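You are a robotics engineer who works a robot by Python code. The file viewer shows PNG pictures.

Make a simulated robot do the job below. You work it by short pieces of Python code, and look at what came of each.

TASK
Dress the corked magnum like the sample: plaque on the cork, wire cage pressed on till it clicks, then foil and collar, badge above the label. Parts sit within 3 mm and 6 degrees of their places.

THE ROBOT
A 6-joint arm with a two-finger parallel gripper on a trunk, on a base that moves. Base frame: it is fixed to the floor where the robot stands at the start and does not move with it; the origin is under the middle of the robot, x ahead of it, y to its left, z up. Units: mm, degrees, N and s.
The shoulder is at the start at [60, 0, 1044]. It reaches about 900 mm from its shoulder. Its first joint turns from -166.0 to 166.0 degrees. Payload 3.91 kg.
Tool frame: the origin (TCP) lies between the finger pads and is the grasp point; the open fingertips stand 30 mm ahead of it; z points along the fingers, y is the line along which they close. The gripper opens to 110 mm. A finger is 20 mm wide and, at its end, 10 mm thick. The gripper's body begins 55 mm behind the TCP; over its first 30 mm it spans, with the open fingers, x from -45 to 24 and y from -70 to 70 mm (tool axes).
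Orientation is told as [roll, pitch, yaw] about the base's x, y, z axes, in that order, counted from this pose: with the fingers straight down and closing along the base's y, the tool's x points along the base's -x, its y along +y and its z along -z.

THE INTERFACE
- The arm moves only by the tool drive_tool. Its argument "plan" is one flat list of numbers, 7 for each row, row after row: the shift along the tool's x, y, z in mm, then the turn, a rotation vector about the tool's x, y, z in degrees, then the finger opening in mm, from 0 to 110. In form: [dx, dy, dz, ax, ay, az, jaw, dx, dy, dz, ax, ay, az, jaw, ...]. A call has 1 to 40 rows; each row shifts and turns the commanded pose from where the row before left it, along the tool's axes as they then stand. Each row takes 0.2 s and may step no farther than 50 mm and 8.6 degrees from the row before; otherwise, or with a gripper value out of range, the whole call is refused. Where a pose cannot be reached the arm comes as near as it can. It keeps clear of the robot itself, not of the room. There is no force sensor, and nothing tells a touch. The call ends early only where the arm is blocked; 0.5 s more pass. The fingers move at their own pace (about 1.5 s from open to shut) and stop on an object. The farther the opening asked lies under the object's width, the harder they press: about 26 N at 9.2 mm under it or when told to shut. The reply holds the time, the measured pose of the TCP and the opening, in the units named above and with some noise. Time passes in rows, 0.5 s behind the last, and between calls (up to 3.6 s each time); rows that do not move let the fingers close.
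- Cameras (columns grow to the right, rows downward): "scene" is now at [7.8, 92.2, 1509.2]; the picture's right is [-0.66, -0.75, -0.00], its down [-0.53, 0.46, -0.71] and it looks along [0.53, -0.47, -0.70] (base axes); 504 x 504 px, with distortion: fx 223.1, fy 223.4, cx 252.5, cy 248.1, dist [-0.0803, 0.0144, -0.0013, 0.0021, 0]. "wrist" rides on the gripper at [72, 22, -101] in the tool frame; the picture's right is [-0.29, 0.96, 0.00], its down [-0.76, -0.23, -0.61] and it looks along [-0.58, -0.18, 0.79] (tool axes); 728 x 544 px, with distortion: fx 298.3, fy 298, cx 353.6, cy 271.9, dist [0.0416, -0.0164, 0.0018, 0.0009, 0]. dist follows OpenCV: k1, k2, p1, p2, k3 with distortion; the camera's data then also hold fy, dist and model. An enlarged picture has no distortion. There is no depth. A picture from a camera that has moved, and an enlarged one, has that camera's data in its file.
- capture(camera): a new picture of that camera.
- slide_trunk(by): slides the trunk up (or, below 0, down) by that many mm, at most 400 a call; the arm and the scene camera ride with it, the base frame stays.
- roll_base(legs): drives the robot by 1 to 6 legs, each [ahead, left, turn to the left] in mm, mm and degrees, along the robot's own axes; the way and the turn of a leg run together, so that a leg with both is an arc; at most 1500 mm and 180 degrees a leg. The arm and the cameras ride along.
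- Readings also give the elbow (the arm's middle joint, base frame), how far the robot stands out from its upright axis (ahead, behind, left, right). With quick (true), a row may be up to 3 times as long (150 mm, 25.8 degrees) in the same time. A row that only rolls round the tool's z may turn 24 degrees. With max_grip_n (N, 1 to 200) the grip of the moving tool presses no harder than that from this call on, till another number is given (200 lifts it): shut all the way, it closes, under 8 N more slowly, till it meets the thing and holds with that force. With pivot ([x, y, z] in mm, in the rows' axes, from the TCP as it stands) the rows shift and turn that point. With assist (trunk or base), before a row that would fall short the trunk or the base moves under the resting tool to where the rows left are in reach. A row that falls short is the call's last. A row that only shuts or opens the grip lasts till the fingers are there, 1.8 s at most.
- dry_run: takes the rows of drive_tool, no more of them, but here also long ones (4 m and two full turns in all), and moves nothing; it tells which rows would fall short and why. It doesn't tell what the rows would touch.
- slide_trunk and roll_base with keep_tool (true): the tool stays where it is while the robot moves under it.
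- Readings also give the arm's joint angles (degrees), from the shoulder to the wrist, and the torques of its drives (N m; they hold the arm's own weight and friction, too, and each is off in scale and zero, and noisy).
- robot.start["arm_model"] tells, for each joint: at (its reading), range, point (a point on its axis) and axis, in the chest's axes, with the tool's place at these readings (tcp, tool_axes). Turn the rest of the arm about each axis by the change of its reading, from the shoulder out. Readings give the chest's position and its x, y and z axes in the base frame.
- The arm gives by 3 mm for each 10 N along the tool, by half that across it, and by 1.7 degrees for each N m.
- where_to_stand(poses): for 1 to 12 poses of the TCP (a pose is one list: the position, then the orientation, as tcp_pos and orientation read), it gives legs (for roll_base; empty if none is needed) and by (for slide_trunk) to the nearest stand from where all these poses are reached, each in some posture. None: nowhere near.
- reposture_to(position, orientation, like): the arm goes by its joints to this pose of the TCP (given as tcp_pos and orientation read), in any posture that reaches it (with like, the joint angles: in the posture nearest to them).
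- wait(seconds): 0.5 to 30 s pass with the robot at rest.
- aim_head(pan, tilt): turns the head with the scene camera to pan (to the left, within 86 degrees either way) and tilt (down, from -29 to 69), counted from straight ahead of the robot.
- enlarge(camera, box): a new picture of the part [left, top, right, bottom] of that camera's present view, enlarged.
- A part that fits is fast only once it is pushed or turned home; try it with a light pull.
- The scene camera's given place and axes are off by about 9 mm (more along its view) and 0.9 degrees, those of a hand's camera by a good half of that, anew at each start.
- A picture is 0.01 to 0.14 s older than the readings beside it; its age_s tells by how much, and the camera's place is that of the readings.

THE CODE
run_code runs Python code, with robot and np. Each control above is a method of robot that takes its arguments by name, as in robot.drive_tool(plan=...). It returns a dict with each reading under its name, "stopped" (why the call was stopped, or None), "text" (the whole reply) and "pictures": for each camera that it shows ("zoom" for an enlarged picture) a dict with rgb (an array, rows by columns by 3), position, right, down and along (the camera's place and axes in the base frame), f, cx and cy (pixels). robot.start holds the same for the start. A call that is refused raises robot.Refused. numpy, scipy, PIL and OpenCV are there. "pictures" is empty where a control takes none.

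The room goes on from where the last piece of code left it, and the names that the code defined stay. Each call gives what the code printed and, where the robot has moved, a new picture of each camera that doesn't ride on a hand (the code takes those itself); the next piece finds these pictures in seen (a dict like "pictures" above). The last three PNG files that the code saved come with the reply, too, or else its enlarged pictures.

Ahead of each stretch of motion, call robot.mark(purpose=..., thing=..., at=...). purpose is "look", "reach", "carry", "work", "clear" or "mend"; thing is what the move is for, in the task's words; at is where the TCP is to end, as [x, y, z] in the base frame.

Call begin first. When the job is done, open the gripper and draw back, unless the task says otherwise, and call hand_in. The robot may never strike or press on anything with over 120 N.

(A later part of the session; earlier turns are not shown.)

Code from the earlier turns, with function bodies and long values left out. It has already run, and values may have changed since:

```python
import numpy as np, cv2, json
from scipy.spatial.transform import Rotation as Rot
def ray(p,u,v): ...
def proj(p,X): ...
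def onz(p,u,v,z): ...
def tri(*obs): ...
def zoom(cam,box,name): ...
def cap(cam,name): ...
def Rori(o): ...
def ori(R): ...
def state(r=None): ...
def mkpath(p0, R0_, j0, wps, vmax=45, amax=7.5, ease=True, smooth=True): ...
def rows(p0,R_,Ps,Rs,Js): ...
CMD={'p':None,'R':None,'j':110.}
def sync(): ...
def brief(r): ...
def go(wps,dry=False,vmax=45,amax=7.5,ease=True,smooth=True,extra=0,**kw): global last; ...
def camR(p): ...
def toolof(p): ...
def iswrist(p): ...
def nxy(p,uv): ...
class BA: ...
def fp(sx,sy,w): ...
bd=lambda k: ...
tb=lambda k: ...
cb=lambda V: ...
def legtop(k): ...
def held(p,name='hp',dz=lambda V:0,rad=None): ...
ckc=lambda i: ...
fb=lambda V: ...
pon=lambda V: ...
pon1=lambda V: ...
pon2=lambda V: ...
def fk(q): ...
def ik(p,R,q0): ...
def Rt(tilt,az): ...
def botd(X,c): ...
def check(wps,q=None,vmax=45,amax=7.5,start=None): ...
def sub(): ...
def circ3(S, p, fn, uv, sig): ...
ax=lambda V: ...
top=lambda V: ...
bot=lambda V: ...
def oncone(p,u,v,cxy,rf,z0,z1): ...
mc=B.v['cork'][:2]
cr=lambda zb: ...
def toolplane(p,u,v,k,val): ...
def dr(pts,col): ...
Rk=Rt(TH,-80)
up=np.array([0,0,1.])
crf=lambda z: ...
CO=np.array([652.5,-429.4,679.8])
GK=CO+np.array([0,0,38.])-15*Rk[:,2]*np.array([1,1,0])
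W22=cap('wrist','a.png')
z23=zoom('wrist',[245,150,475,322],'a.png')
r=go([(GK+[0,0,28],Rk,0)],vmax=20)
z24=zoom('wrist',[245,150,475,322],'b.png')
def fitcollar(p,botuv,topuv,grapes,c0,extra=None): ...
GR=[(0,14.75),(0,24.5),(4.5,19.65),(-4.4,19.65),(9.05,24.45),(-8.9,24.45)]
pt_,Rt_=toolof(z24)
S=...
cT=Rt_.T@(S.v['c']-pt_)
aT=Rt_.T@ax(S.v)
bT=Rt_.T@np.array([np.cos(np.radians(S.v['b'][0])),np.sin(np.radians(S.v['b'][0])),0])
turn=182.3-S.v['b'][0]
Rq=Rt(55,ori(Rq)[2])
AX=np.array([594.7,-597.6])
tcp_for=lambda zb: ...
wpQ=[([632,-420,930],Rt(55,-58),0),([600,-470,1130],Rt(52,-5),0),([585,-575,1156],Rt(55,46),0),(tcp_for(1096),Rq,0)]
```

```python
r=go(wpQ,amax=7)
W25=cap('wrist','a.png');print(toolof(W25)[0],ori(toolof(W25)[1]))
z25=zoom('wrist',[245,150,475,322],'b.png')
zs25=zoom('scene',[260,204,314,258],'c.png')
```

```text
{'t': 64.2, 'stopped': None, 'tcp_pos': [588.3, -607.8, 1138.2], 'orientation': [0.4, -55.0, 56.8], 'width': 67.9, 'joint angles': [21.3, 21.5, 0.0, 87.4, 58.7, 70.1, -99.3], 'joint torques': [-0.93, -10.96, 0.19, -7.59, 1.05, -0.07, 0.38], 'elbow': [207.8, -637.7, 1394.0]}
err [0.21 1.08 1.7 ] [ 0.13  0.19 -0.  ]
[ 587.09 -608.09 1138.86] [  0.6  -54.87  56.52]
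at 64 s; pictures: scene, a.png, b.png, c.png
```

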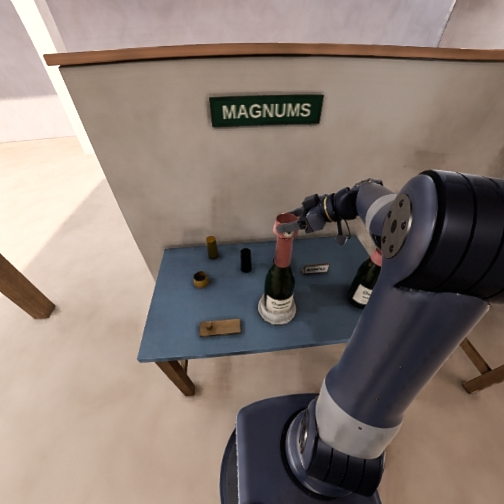

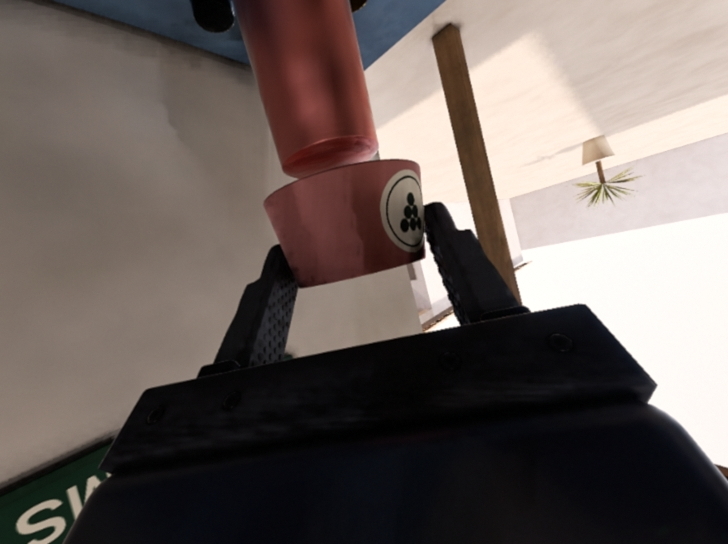

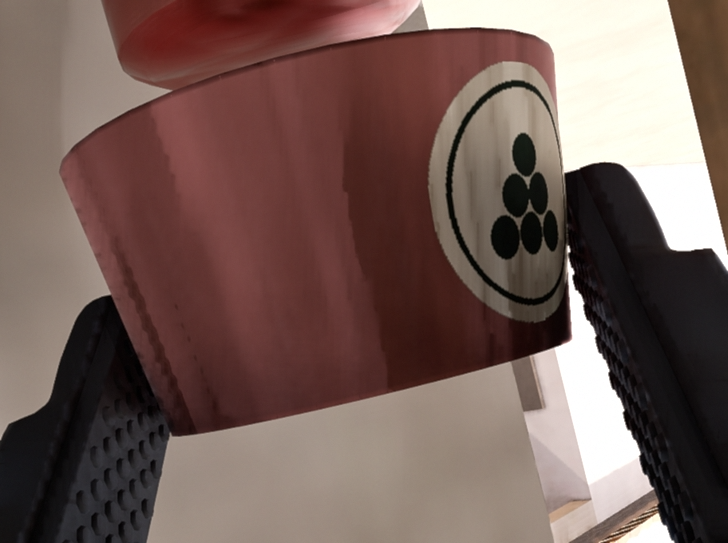

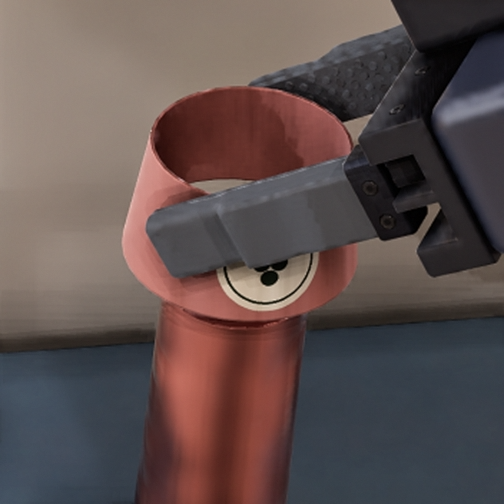

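```python
z25f=zoom('wrist',[255,100,415,220],'a.png')
S,gp=fitcollar(z25,[(61,169),(75,145),(150,103),(280,57),(400,33),(480,27),(530,34),(552,47)],[(172,436),(240,427),(370,398),(500,363),(571,341)],[(524,154),(531,233),(516,194),(538,193),(505,238),(550,231)],np.r_[AX,1098])
S.v['b'][:]=182
circ3(S,zs25,lambda V:(V['c']+39.6*ax(V),ax(V),30.85),[(245,86),(190,97),(151,135),(165,172),(310,100),(345,130)],2)
circ3(S,zs25,lambda V:(V['c'],ax(V),36.95),[(122,248),(145,286),(190,311),(250,321),(320,306),(352,275)],2)
S.pt(zs25,gp(*GR[0]),(269,277),2)
S.solve(show=['c','a','b']);print(np.degrees(S.v['a']))
```

```text
rms 0.3581549457622062
c [ 593.51 -596.66 1097.69] +- [0.3  0.38 0.25]
a [0.02 0.  ] +- [0.01 0.01]
b [181.91] +- [0.65]
bad []
[0.96 0.01]
at 64 s; pictures: a.png
```

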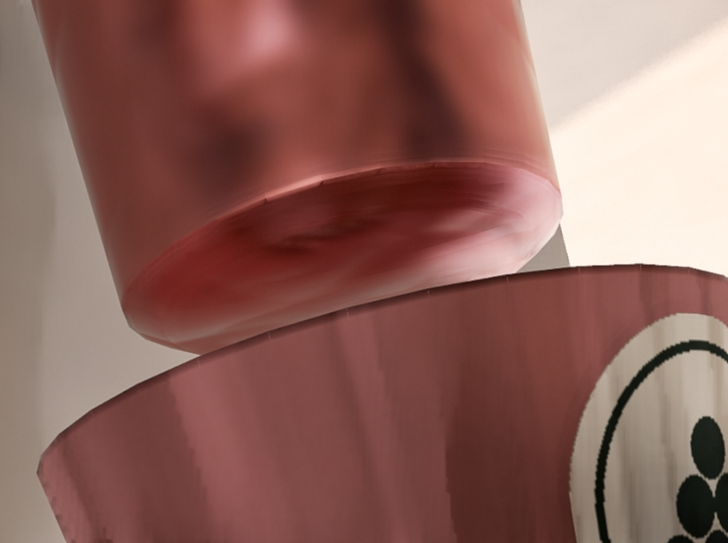

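```python
S2=sub();S2.var('t',[594,-597,1082.4],[2,2,1]);S2.pri[S2.key(z25f)]=(np.zeros(6),np.array([.01]*3+[.003]*3))
circ3(S2,z25f,lambda V:(V['t'],up,23.34),[(121,305),(150,266),(240,209),(322,180),(400,163),(480,162),(540,181),(562,215),(545,248),(140,335),(190,353)],3)
S2.solve(show=['t'])
print('collar axis - foil top',S.v['c']+20*ax(S.v)-S2.v['t'], CMD['p'])
```

```text
rms 0.3765159225821409
t [ 595.19 -597.5  1082.26] +- [0.57 0.62 0.33]
bad []
collar axis - foil top [-1.35  0.85 35.43] [ 588.09 -608.88 1136.5 ]
at 64 s; pictures: none, as the robot has not moved
```

```python
g0=np.array([588.6,-609.4,0])
Rq2=Rt(55,57.3)
r=go([(g0+[0,0,1090],Rq2,0),(g0+[0,0,990],Rq2,0)],vmax=20) if False else None
Ps=[g0+[0,0,z] for z in (1128,1112,1092,1070,1048,1027,1008,993,983,976,972,970)]
plan=rows(CMD['p'],CMD['R'],Ps,[Rq2]*len(Ps),[0]*len(Ps))
r=robot.drive_tool(plan=plan);last=r;brief(r);CMD['p']=Ps[-1].copy();CMD['R']=Rq2
W26=cap('wrist','a.png');print(toolof(W26)[0],ori(toolof(W26)[1]))
z26=zoom('wrist',[245,150,475,322],'b.png')
zs26=zoom('scene',[252,235,327,310],'c.png')
```

```text
{'t': 67.3, 'stopped': None, 'tcp_pos': [588.9, -609.2, 971.7], 'orientation': [0.4, -55.0, 57.1], 'width': 67.9, 'joint angles': [21.4, 37.9, 0.0, 97.2, 69.9, 58.9, -125.7], 'joint torques': [-1.23, -13.97, 0.31, -5.65, 0.71, 0.59, 0.34], 'elbow': [297.1, -672.4, 1351.0]}
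[ 585.99 -608.45  971.4 ] [  0.45 -54.92  57.14]
at 67 s; pictures: scene, a.png, b.png, c.png
```

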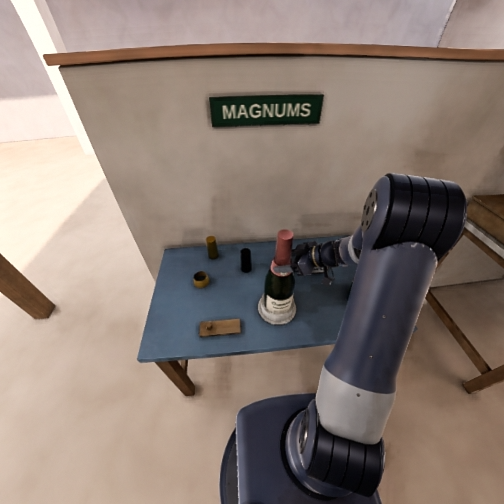

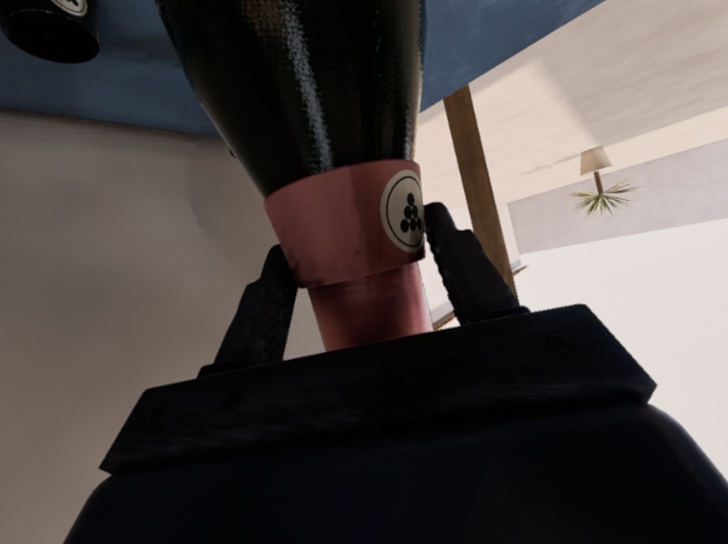

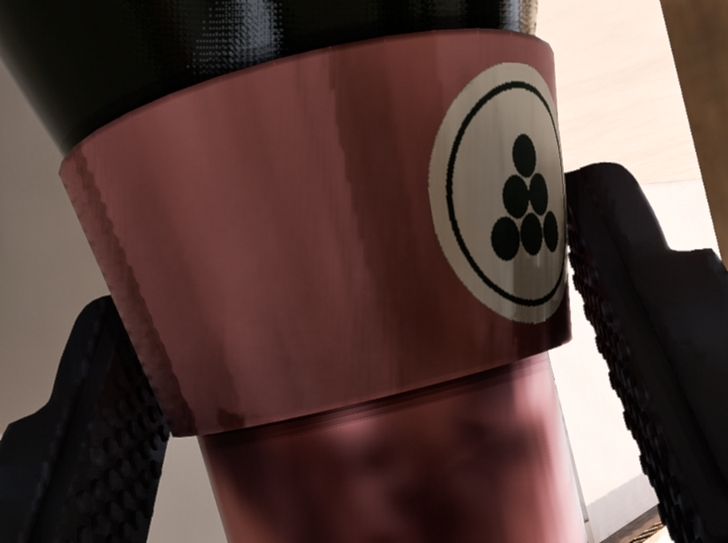

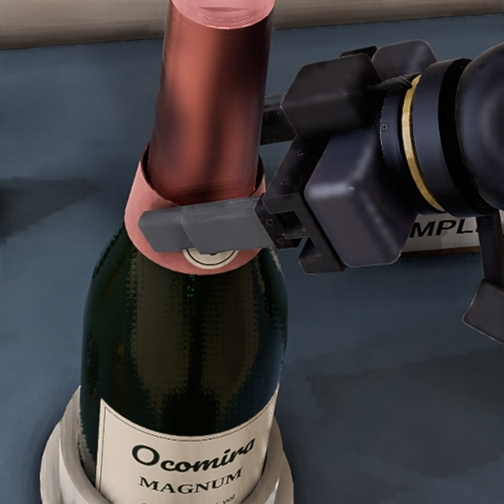

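```python
r=go([(np.array([589.3,-609.6,967.5]),Rq2,0)],vmax=3)
z27=zoom('wrist',[245,150,475,322],'b.png');print(toolof(z27)[0],ori(toolof(z27)[1]))
zs27=zoom('scene',[260,244,306,290],'c.png')
```

```text
{'t': 67.8, 'stopped': None, 'tcp_pos': [590.2, -609.5, 970.8], 'orientation': [0.4, -55.0, 57.1], 'width': 67.9, 'joint angles': [21.4, 38.2, 0.0, 97.1, 70.1, 58.8, -126.0], 'joint torques': [-0.83, -11.91, 0.85, -5.25, 0.68, 0.22, 0.29], 'elbow': [300.6, -672.3, 1351.0]}
err [0.9 0.1 3.3] [0.12 0.19 0.13]
[ 588.89 -608.27  969.7 ] [  0.35 -54.91  57.28]
at 68 s; pictures: scene, b.png, c.png
```

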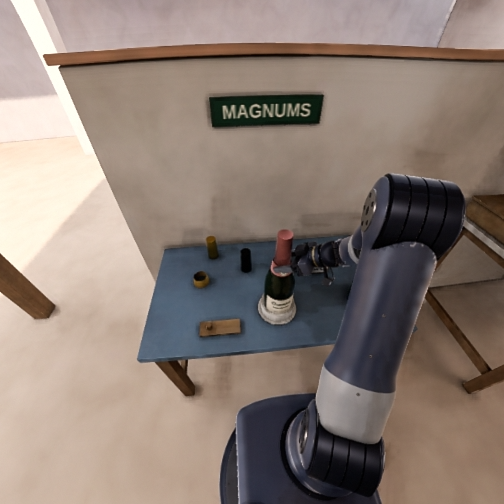

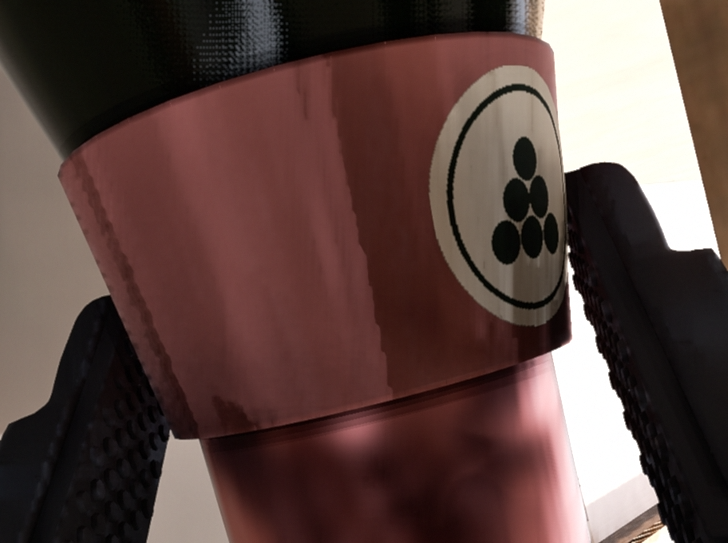

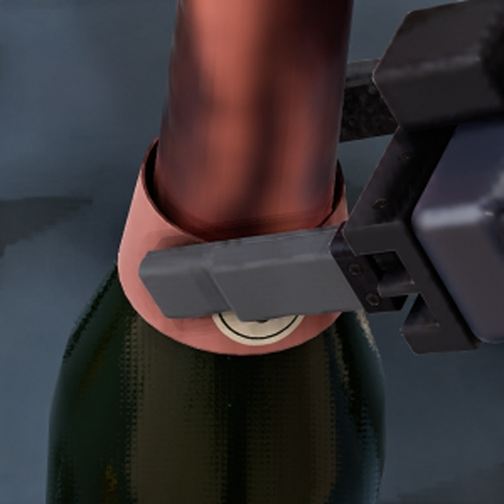

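```python
end=CMD['p']-Rq2[:,2]*125
check([(end,Rq2,104)],start=(CMD['p'],CMD['R'],92))
robot.mark(purpose='clear',thing='pink collar',at=list(np.round(end)))
r=robot.drive_tool(plan=[0,0,0,0,0,0,92]);last=r;CMD['j']=92
r=go([(end,Rq2,104)],vmax=30)
W28=cap('wrist','a.png');print(toolof(W28)[0],ori(toolof(W28)[1]))
zs28=zoom('scene',[232,224,332,324],'b.png')
zs28c=zoom('scene',[260,244,306,290],'c.png')
```

```text
[ 579 -625  981] [  24   37   98   68   61 -126] 0.0 mag [36, 25, 103, 15] sam [146, 188, 214, 253] camz 955 lowb 992
[ 561 -654 1005] [  29   33   98   64   65 -124] 0.0 mag [71, 60, 140, 32] sam [136, 162, 203, 227] camz 979 lowb 1016
[ 542 -683 1028] [  34   30   97   60   70 -122] 0.0 mag [106, 96, 175, 59] sam [134, 140, 190, 200] camz 1003 lowb 1040
[ 534 -696 1039] [  36   29   96   59   73 -122] 0.0 mag [122, 113, 190, 73] sam [133, 131, 185, 188] camz 1014 lowb 1051
{'t': 70.3, 'stopped': None, 'tcp_pos': [535.1, -694.2, 1041.4], 'orientation': [-0.1, -55.2, 57.6], 'width': 103.7, 'joint angles': [35.6, 29.1, 0.0, 96.0, 59.1, 72.9, -121.4], 'joint torques': [-1.43, -10.93, 0.52, -6.53, 0.92, 0.29, 0.33], 'elbow': [230.3, -688.0, 1379.9]}
err [1.12 1.57 2.2 ] [ 0.14 -0.16  0.22]
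[ 534.25 -695.2  1041.42] [ -0.1  -55.15  57.42]
at 70 s; pictures: scene, a.png, b.png, c.png
```

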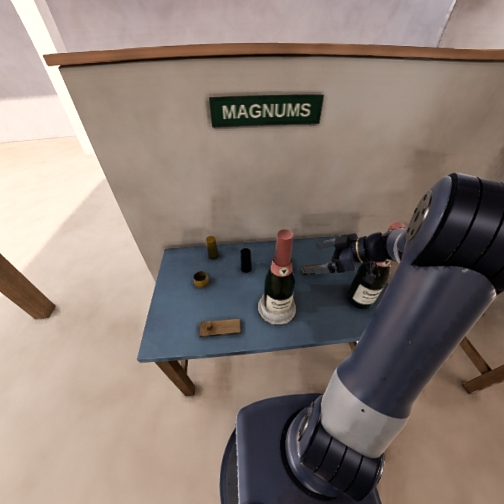

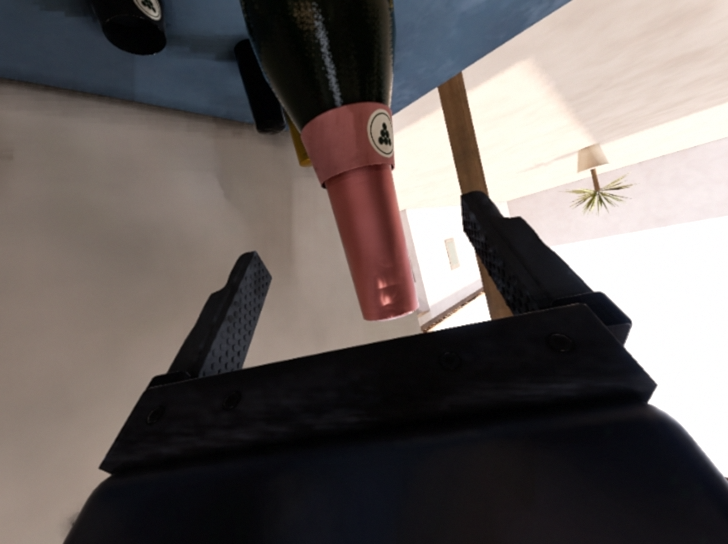

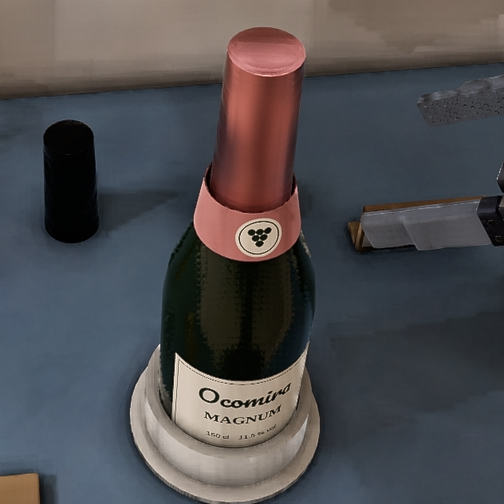

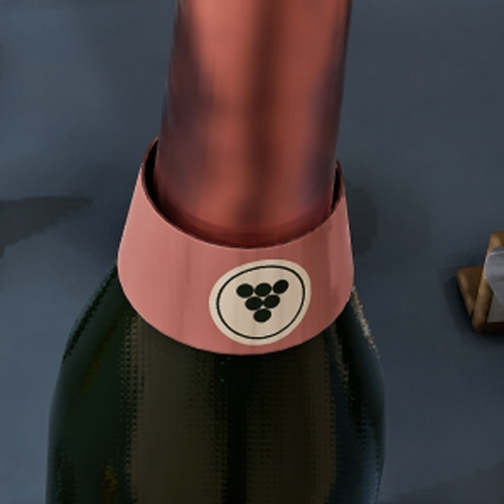

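```python
z28=zoom('wrist',[280,90,430,202],'a.png')
zs28l=zoom('scene',[252,276,304,328],'b.png')
z28t=zoom('wrist',[330,260,450,350],'c.png')
```

```text
at 70 s; pictures: a.png, b.png, c.png
```

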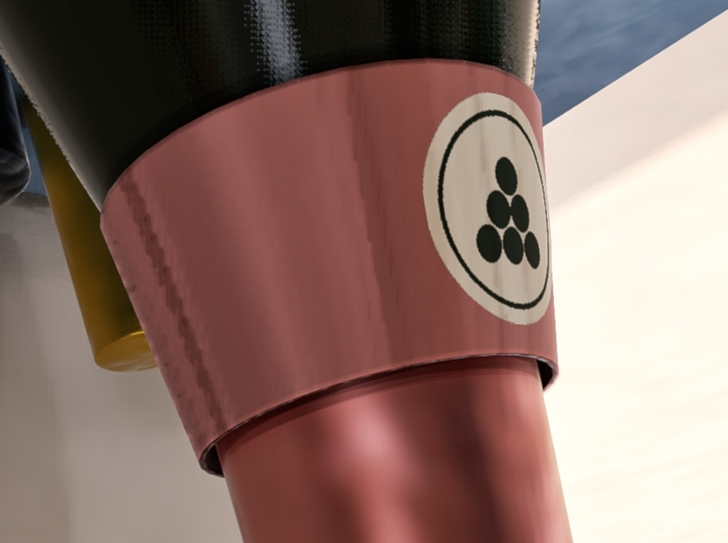

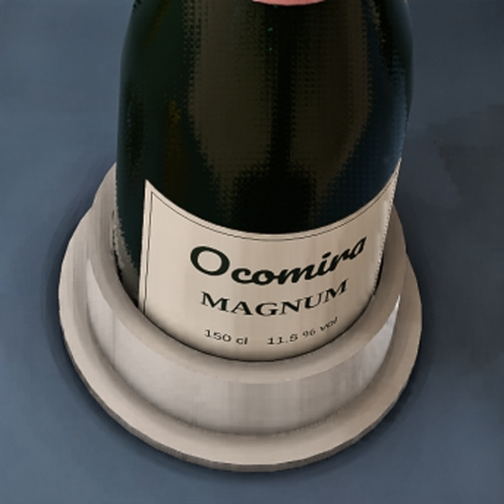

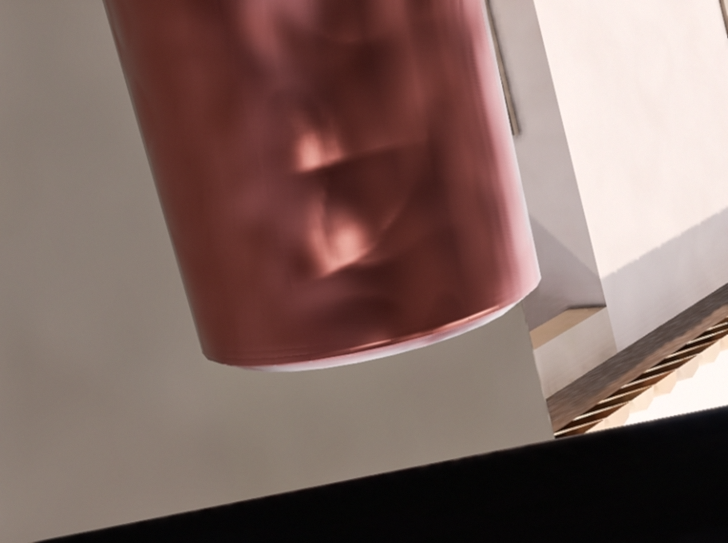

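```python
S,gp=fitcollar(z28,[(100,222),(112,182),(170,133),(250,93),(340,68),(420,58),(490,64),(535,92)],[(199,462),(230,429),(320,388),(420,360),(500,353),(550,358)],[(506,175),(513,245),(499,209),(519,213),(489,243),(532,250)],np.r_[AX,929])
S.v['b'][:]=182
circ3(S,zs28c,lambda V:(V['c']+39.6*ax(V),ax(V),30.85),[(141,170),(155,207),(190,236),(240,248),(300,240),(340,207),(345,185)],2)
circ3(S,zs28c,lambda V:(V['c'],ax(V),36.95),[(118,265),(135,308),(180,341),(240,354),(300,343),(345,305)],2)
for g_,uv in zip(GR,[(262,315),(263,290),(271,301),(253,303),(281,286),(245,290)]): S.pt(zs28c,gp(*g_),uv,2)
S.solve(show=['c','a','b']);print('lean',np.degrees(S.v['a']))
S2=sub();S2.var('t',[595,-597.5,1082],[1,1,3])
circ3(S2,z28t,lambda V:(V['t'],up,23.34),[(205,356),(250,366),(350,355),(450,325),(520,297),(540,278)],3)
circ3(S2,zs28,lambda V:(V['t'],up,23.34),[(267,27),(306,55),(266,76),(228,48)],1.5)
S2.solve(show=['t'])
for rad in (55.5,56.5):
    a=[float(oncone(zs28l,u,v,mc,lambda z:rad+0*z,680,900)[0]) for u,v in ((201,299),(348,282),(189,259),(366,239))];print('label',(a[0]+a[1])/2,(a[2]+a[3])/2)
s=cap('scene','a.png');z=zoom('scene',[180,215,430,345],'b.png')
```

```text
rms 0.4023224226836519
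c [ 595.51 -598.37  929.46] +- [0.38 0.56 0.42]
a [0.03 0.02] +- [0.01 0.01]
b [181.77] +- [0.5]
bad []
lean [1.51 1.1 ]
rms 0.27808620954739577
t [ 595.62 -597.83 1081.37] +- [0.54 0.59 0.41]
bad []
label 181.89999999999998 182.35000000000002
label 181.35 181.60000000000002
at 70 s; pictures: a.png, b.png
```

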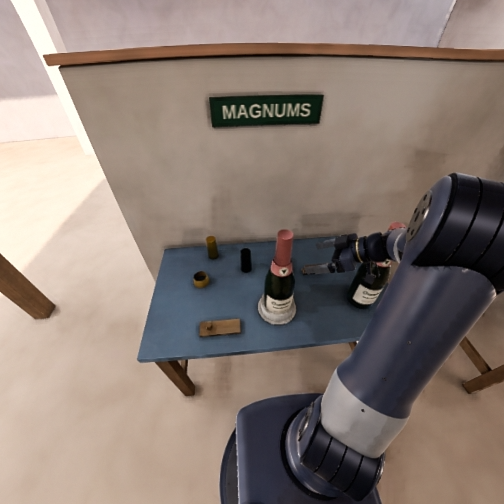

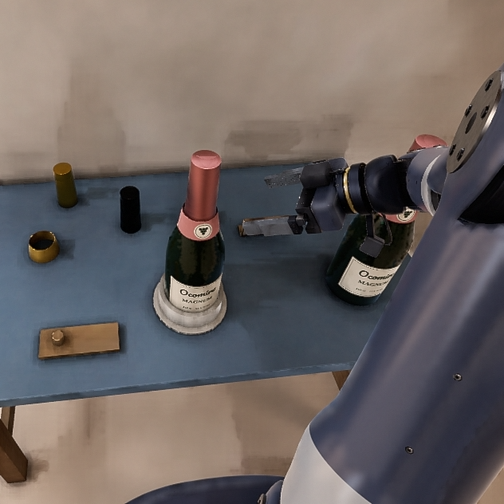

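Request:
hand_in()

```text
Handed in.
```

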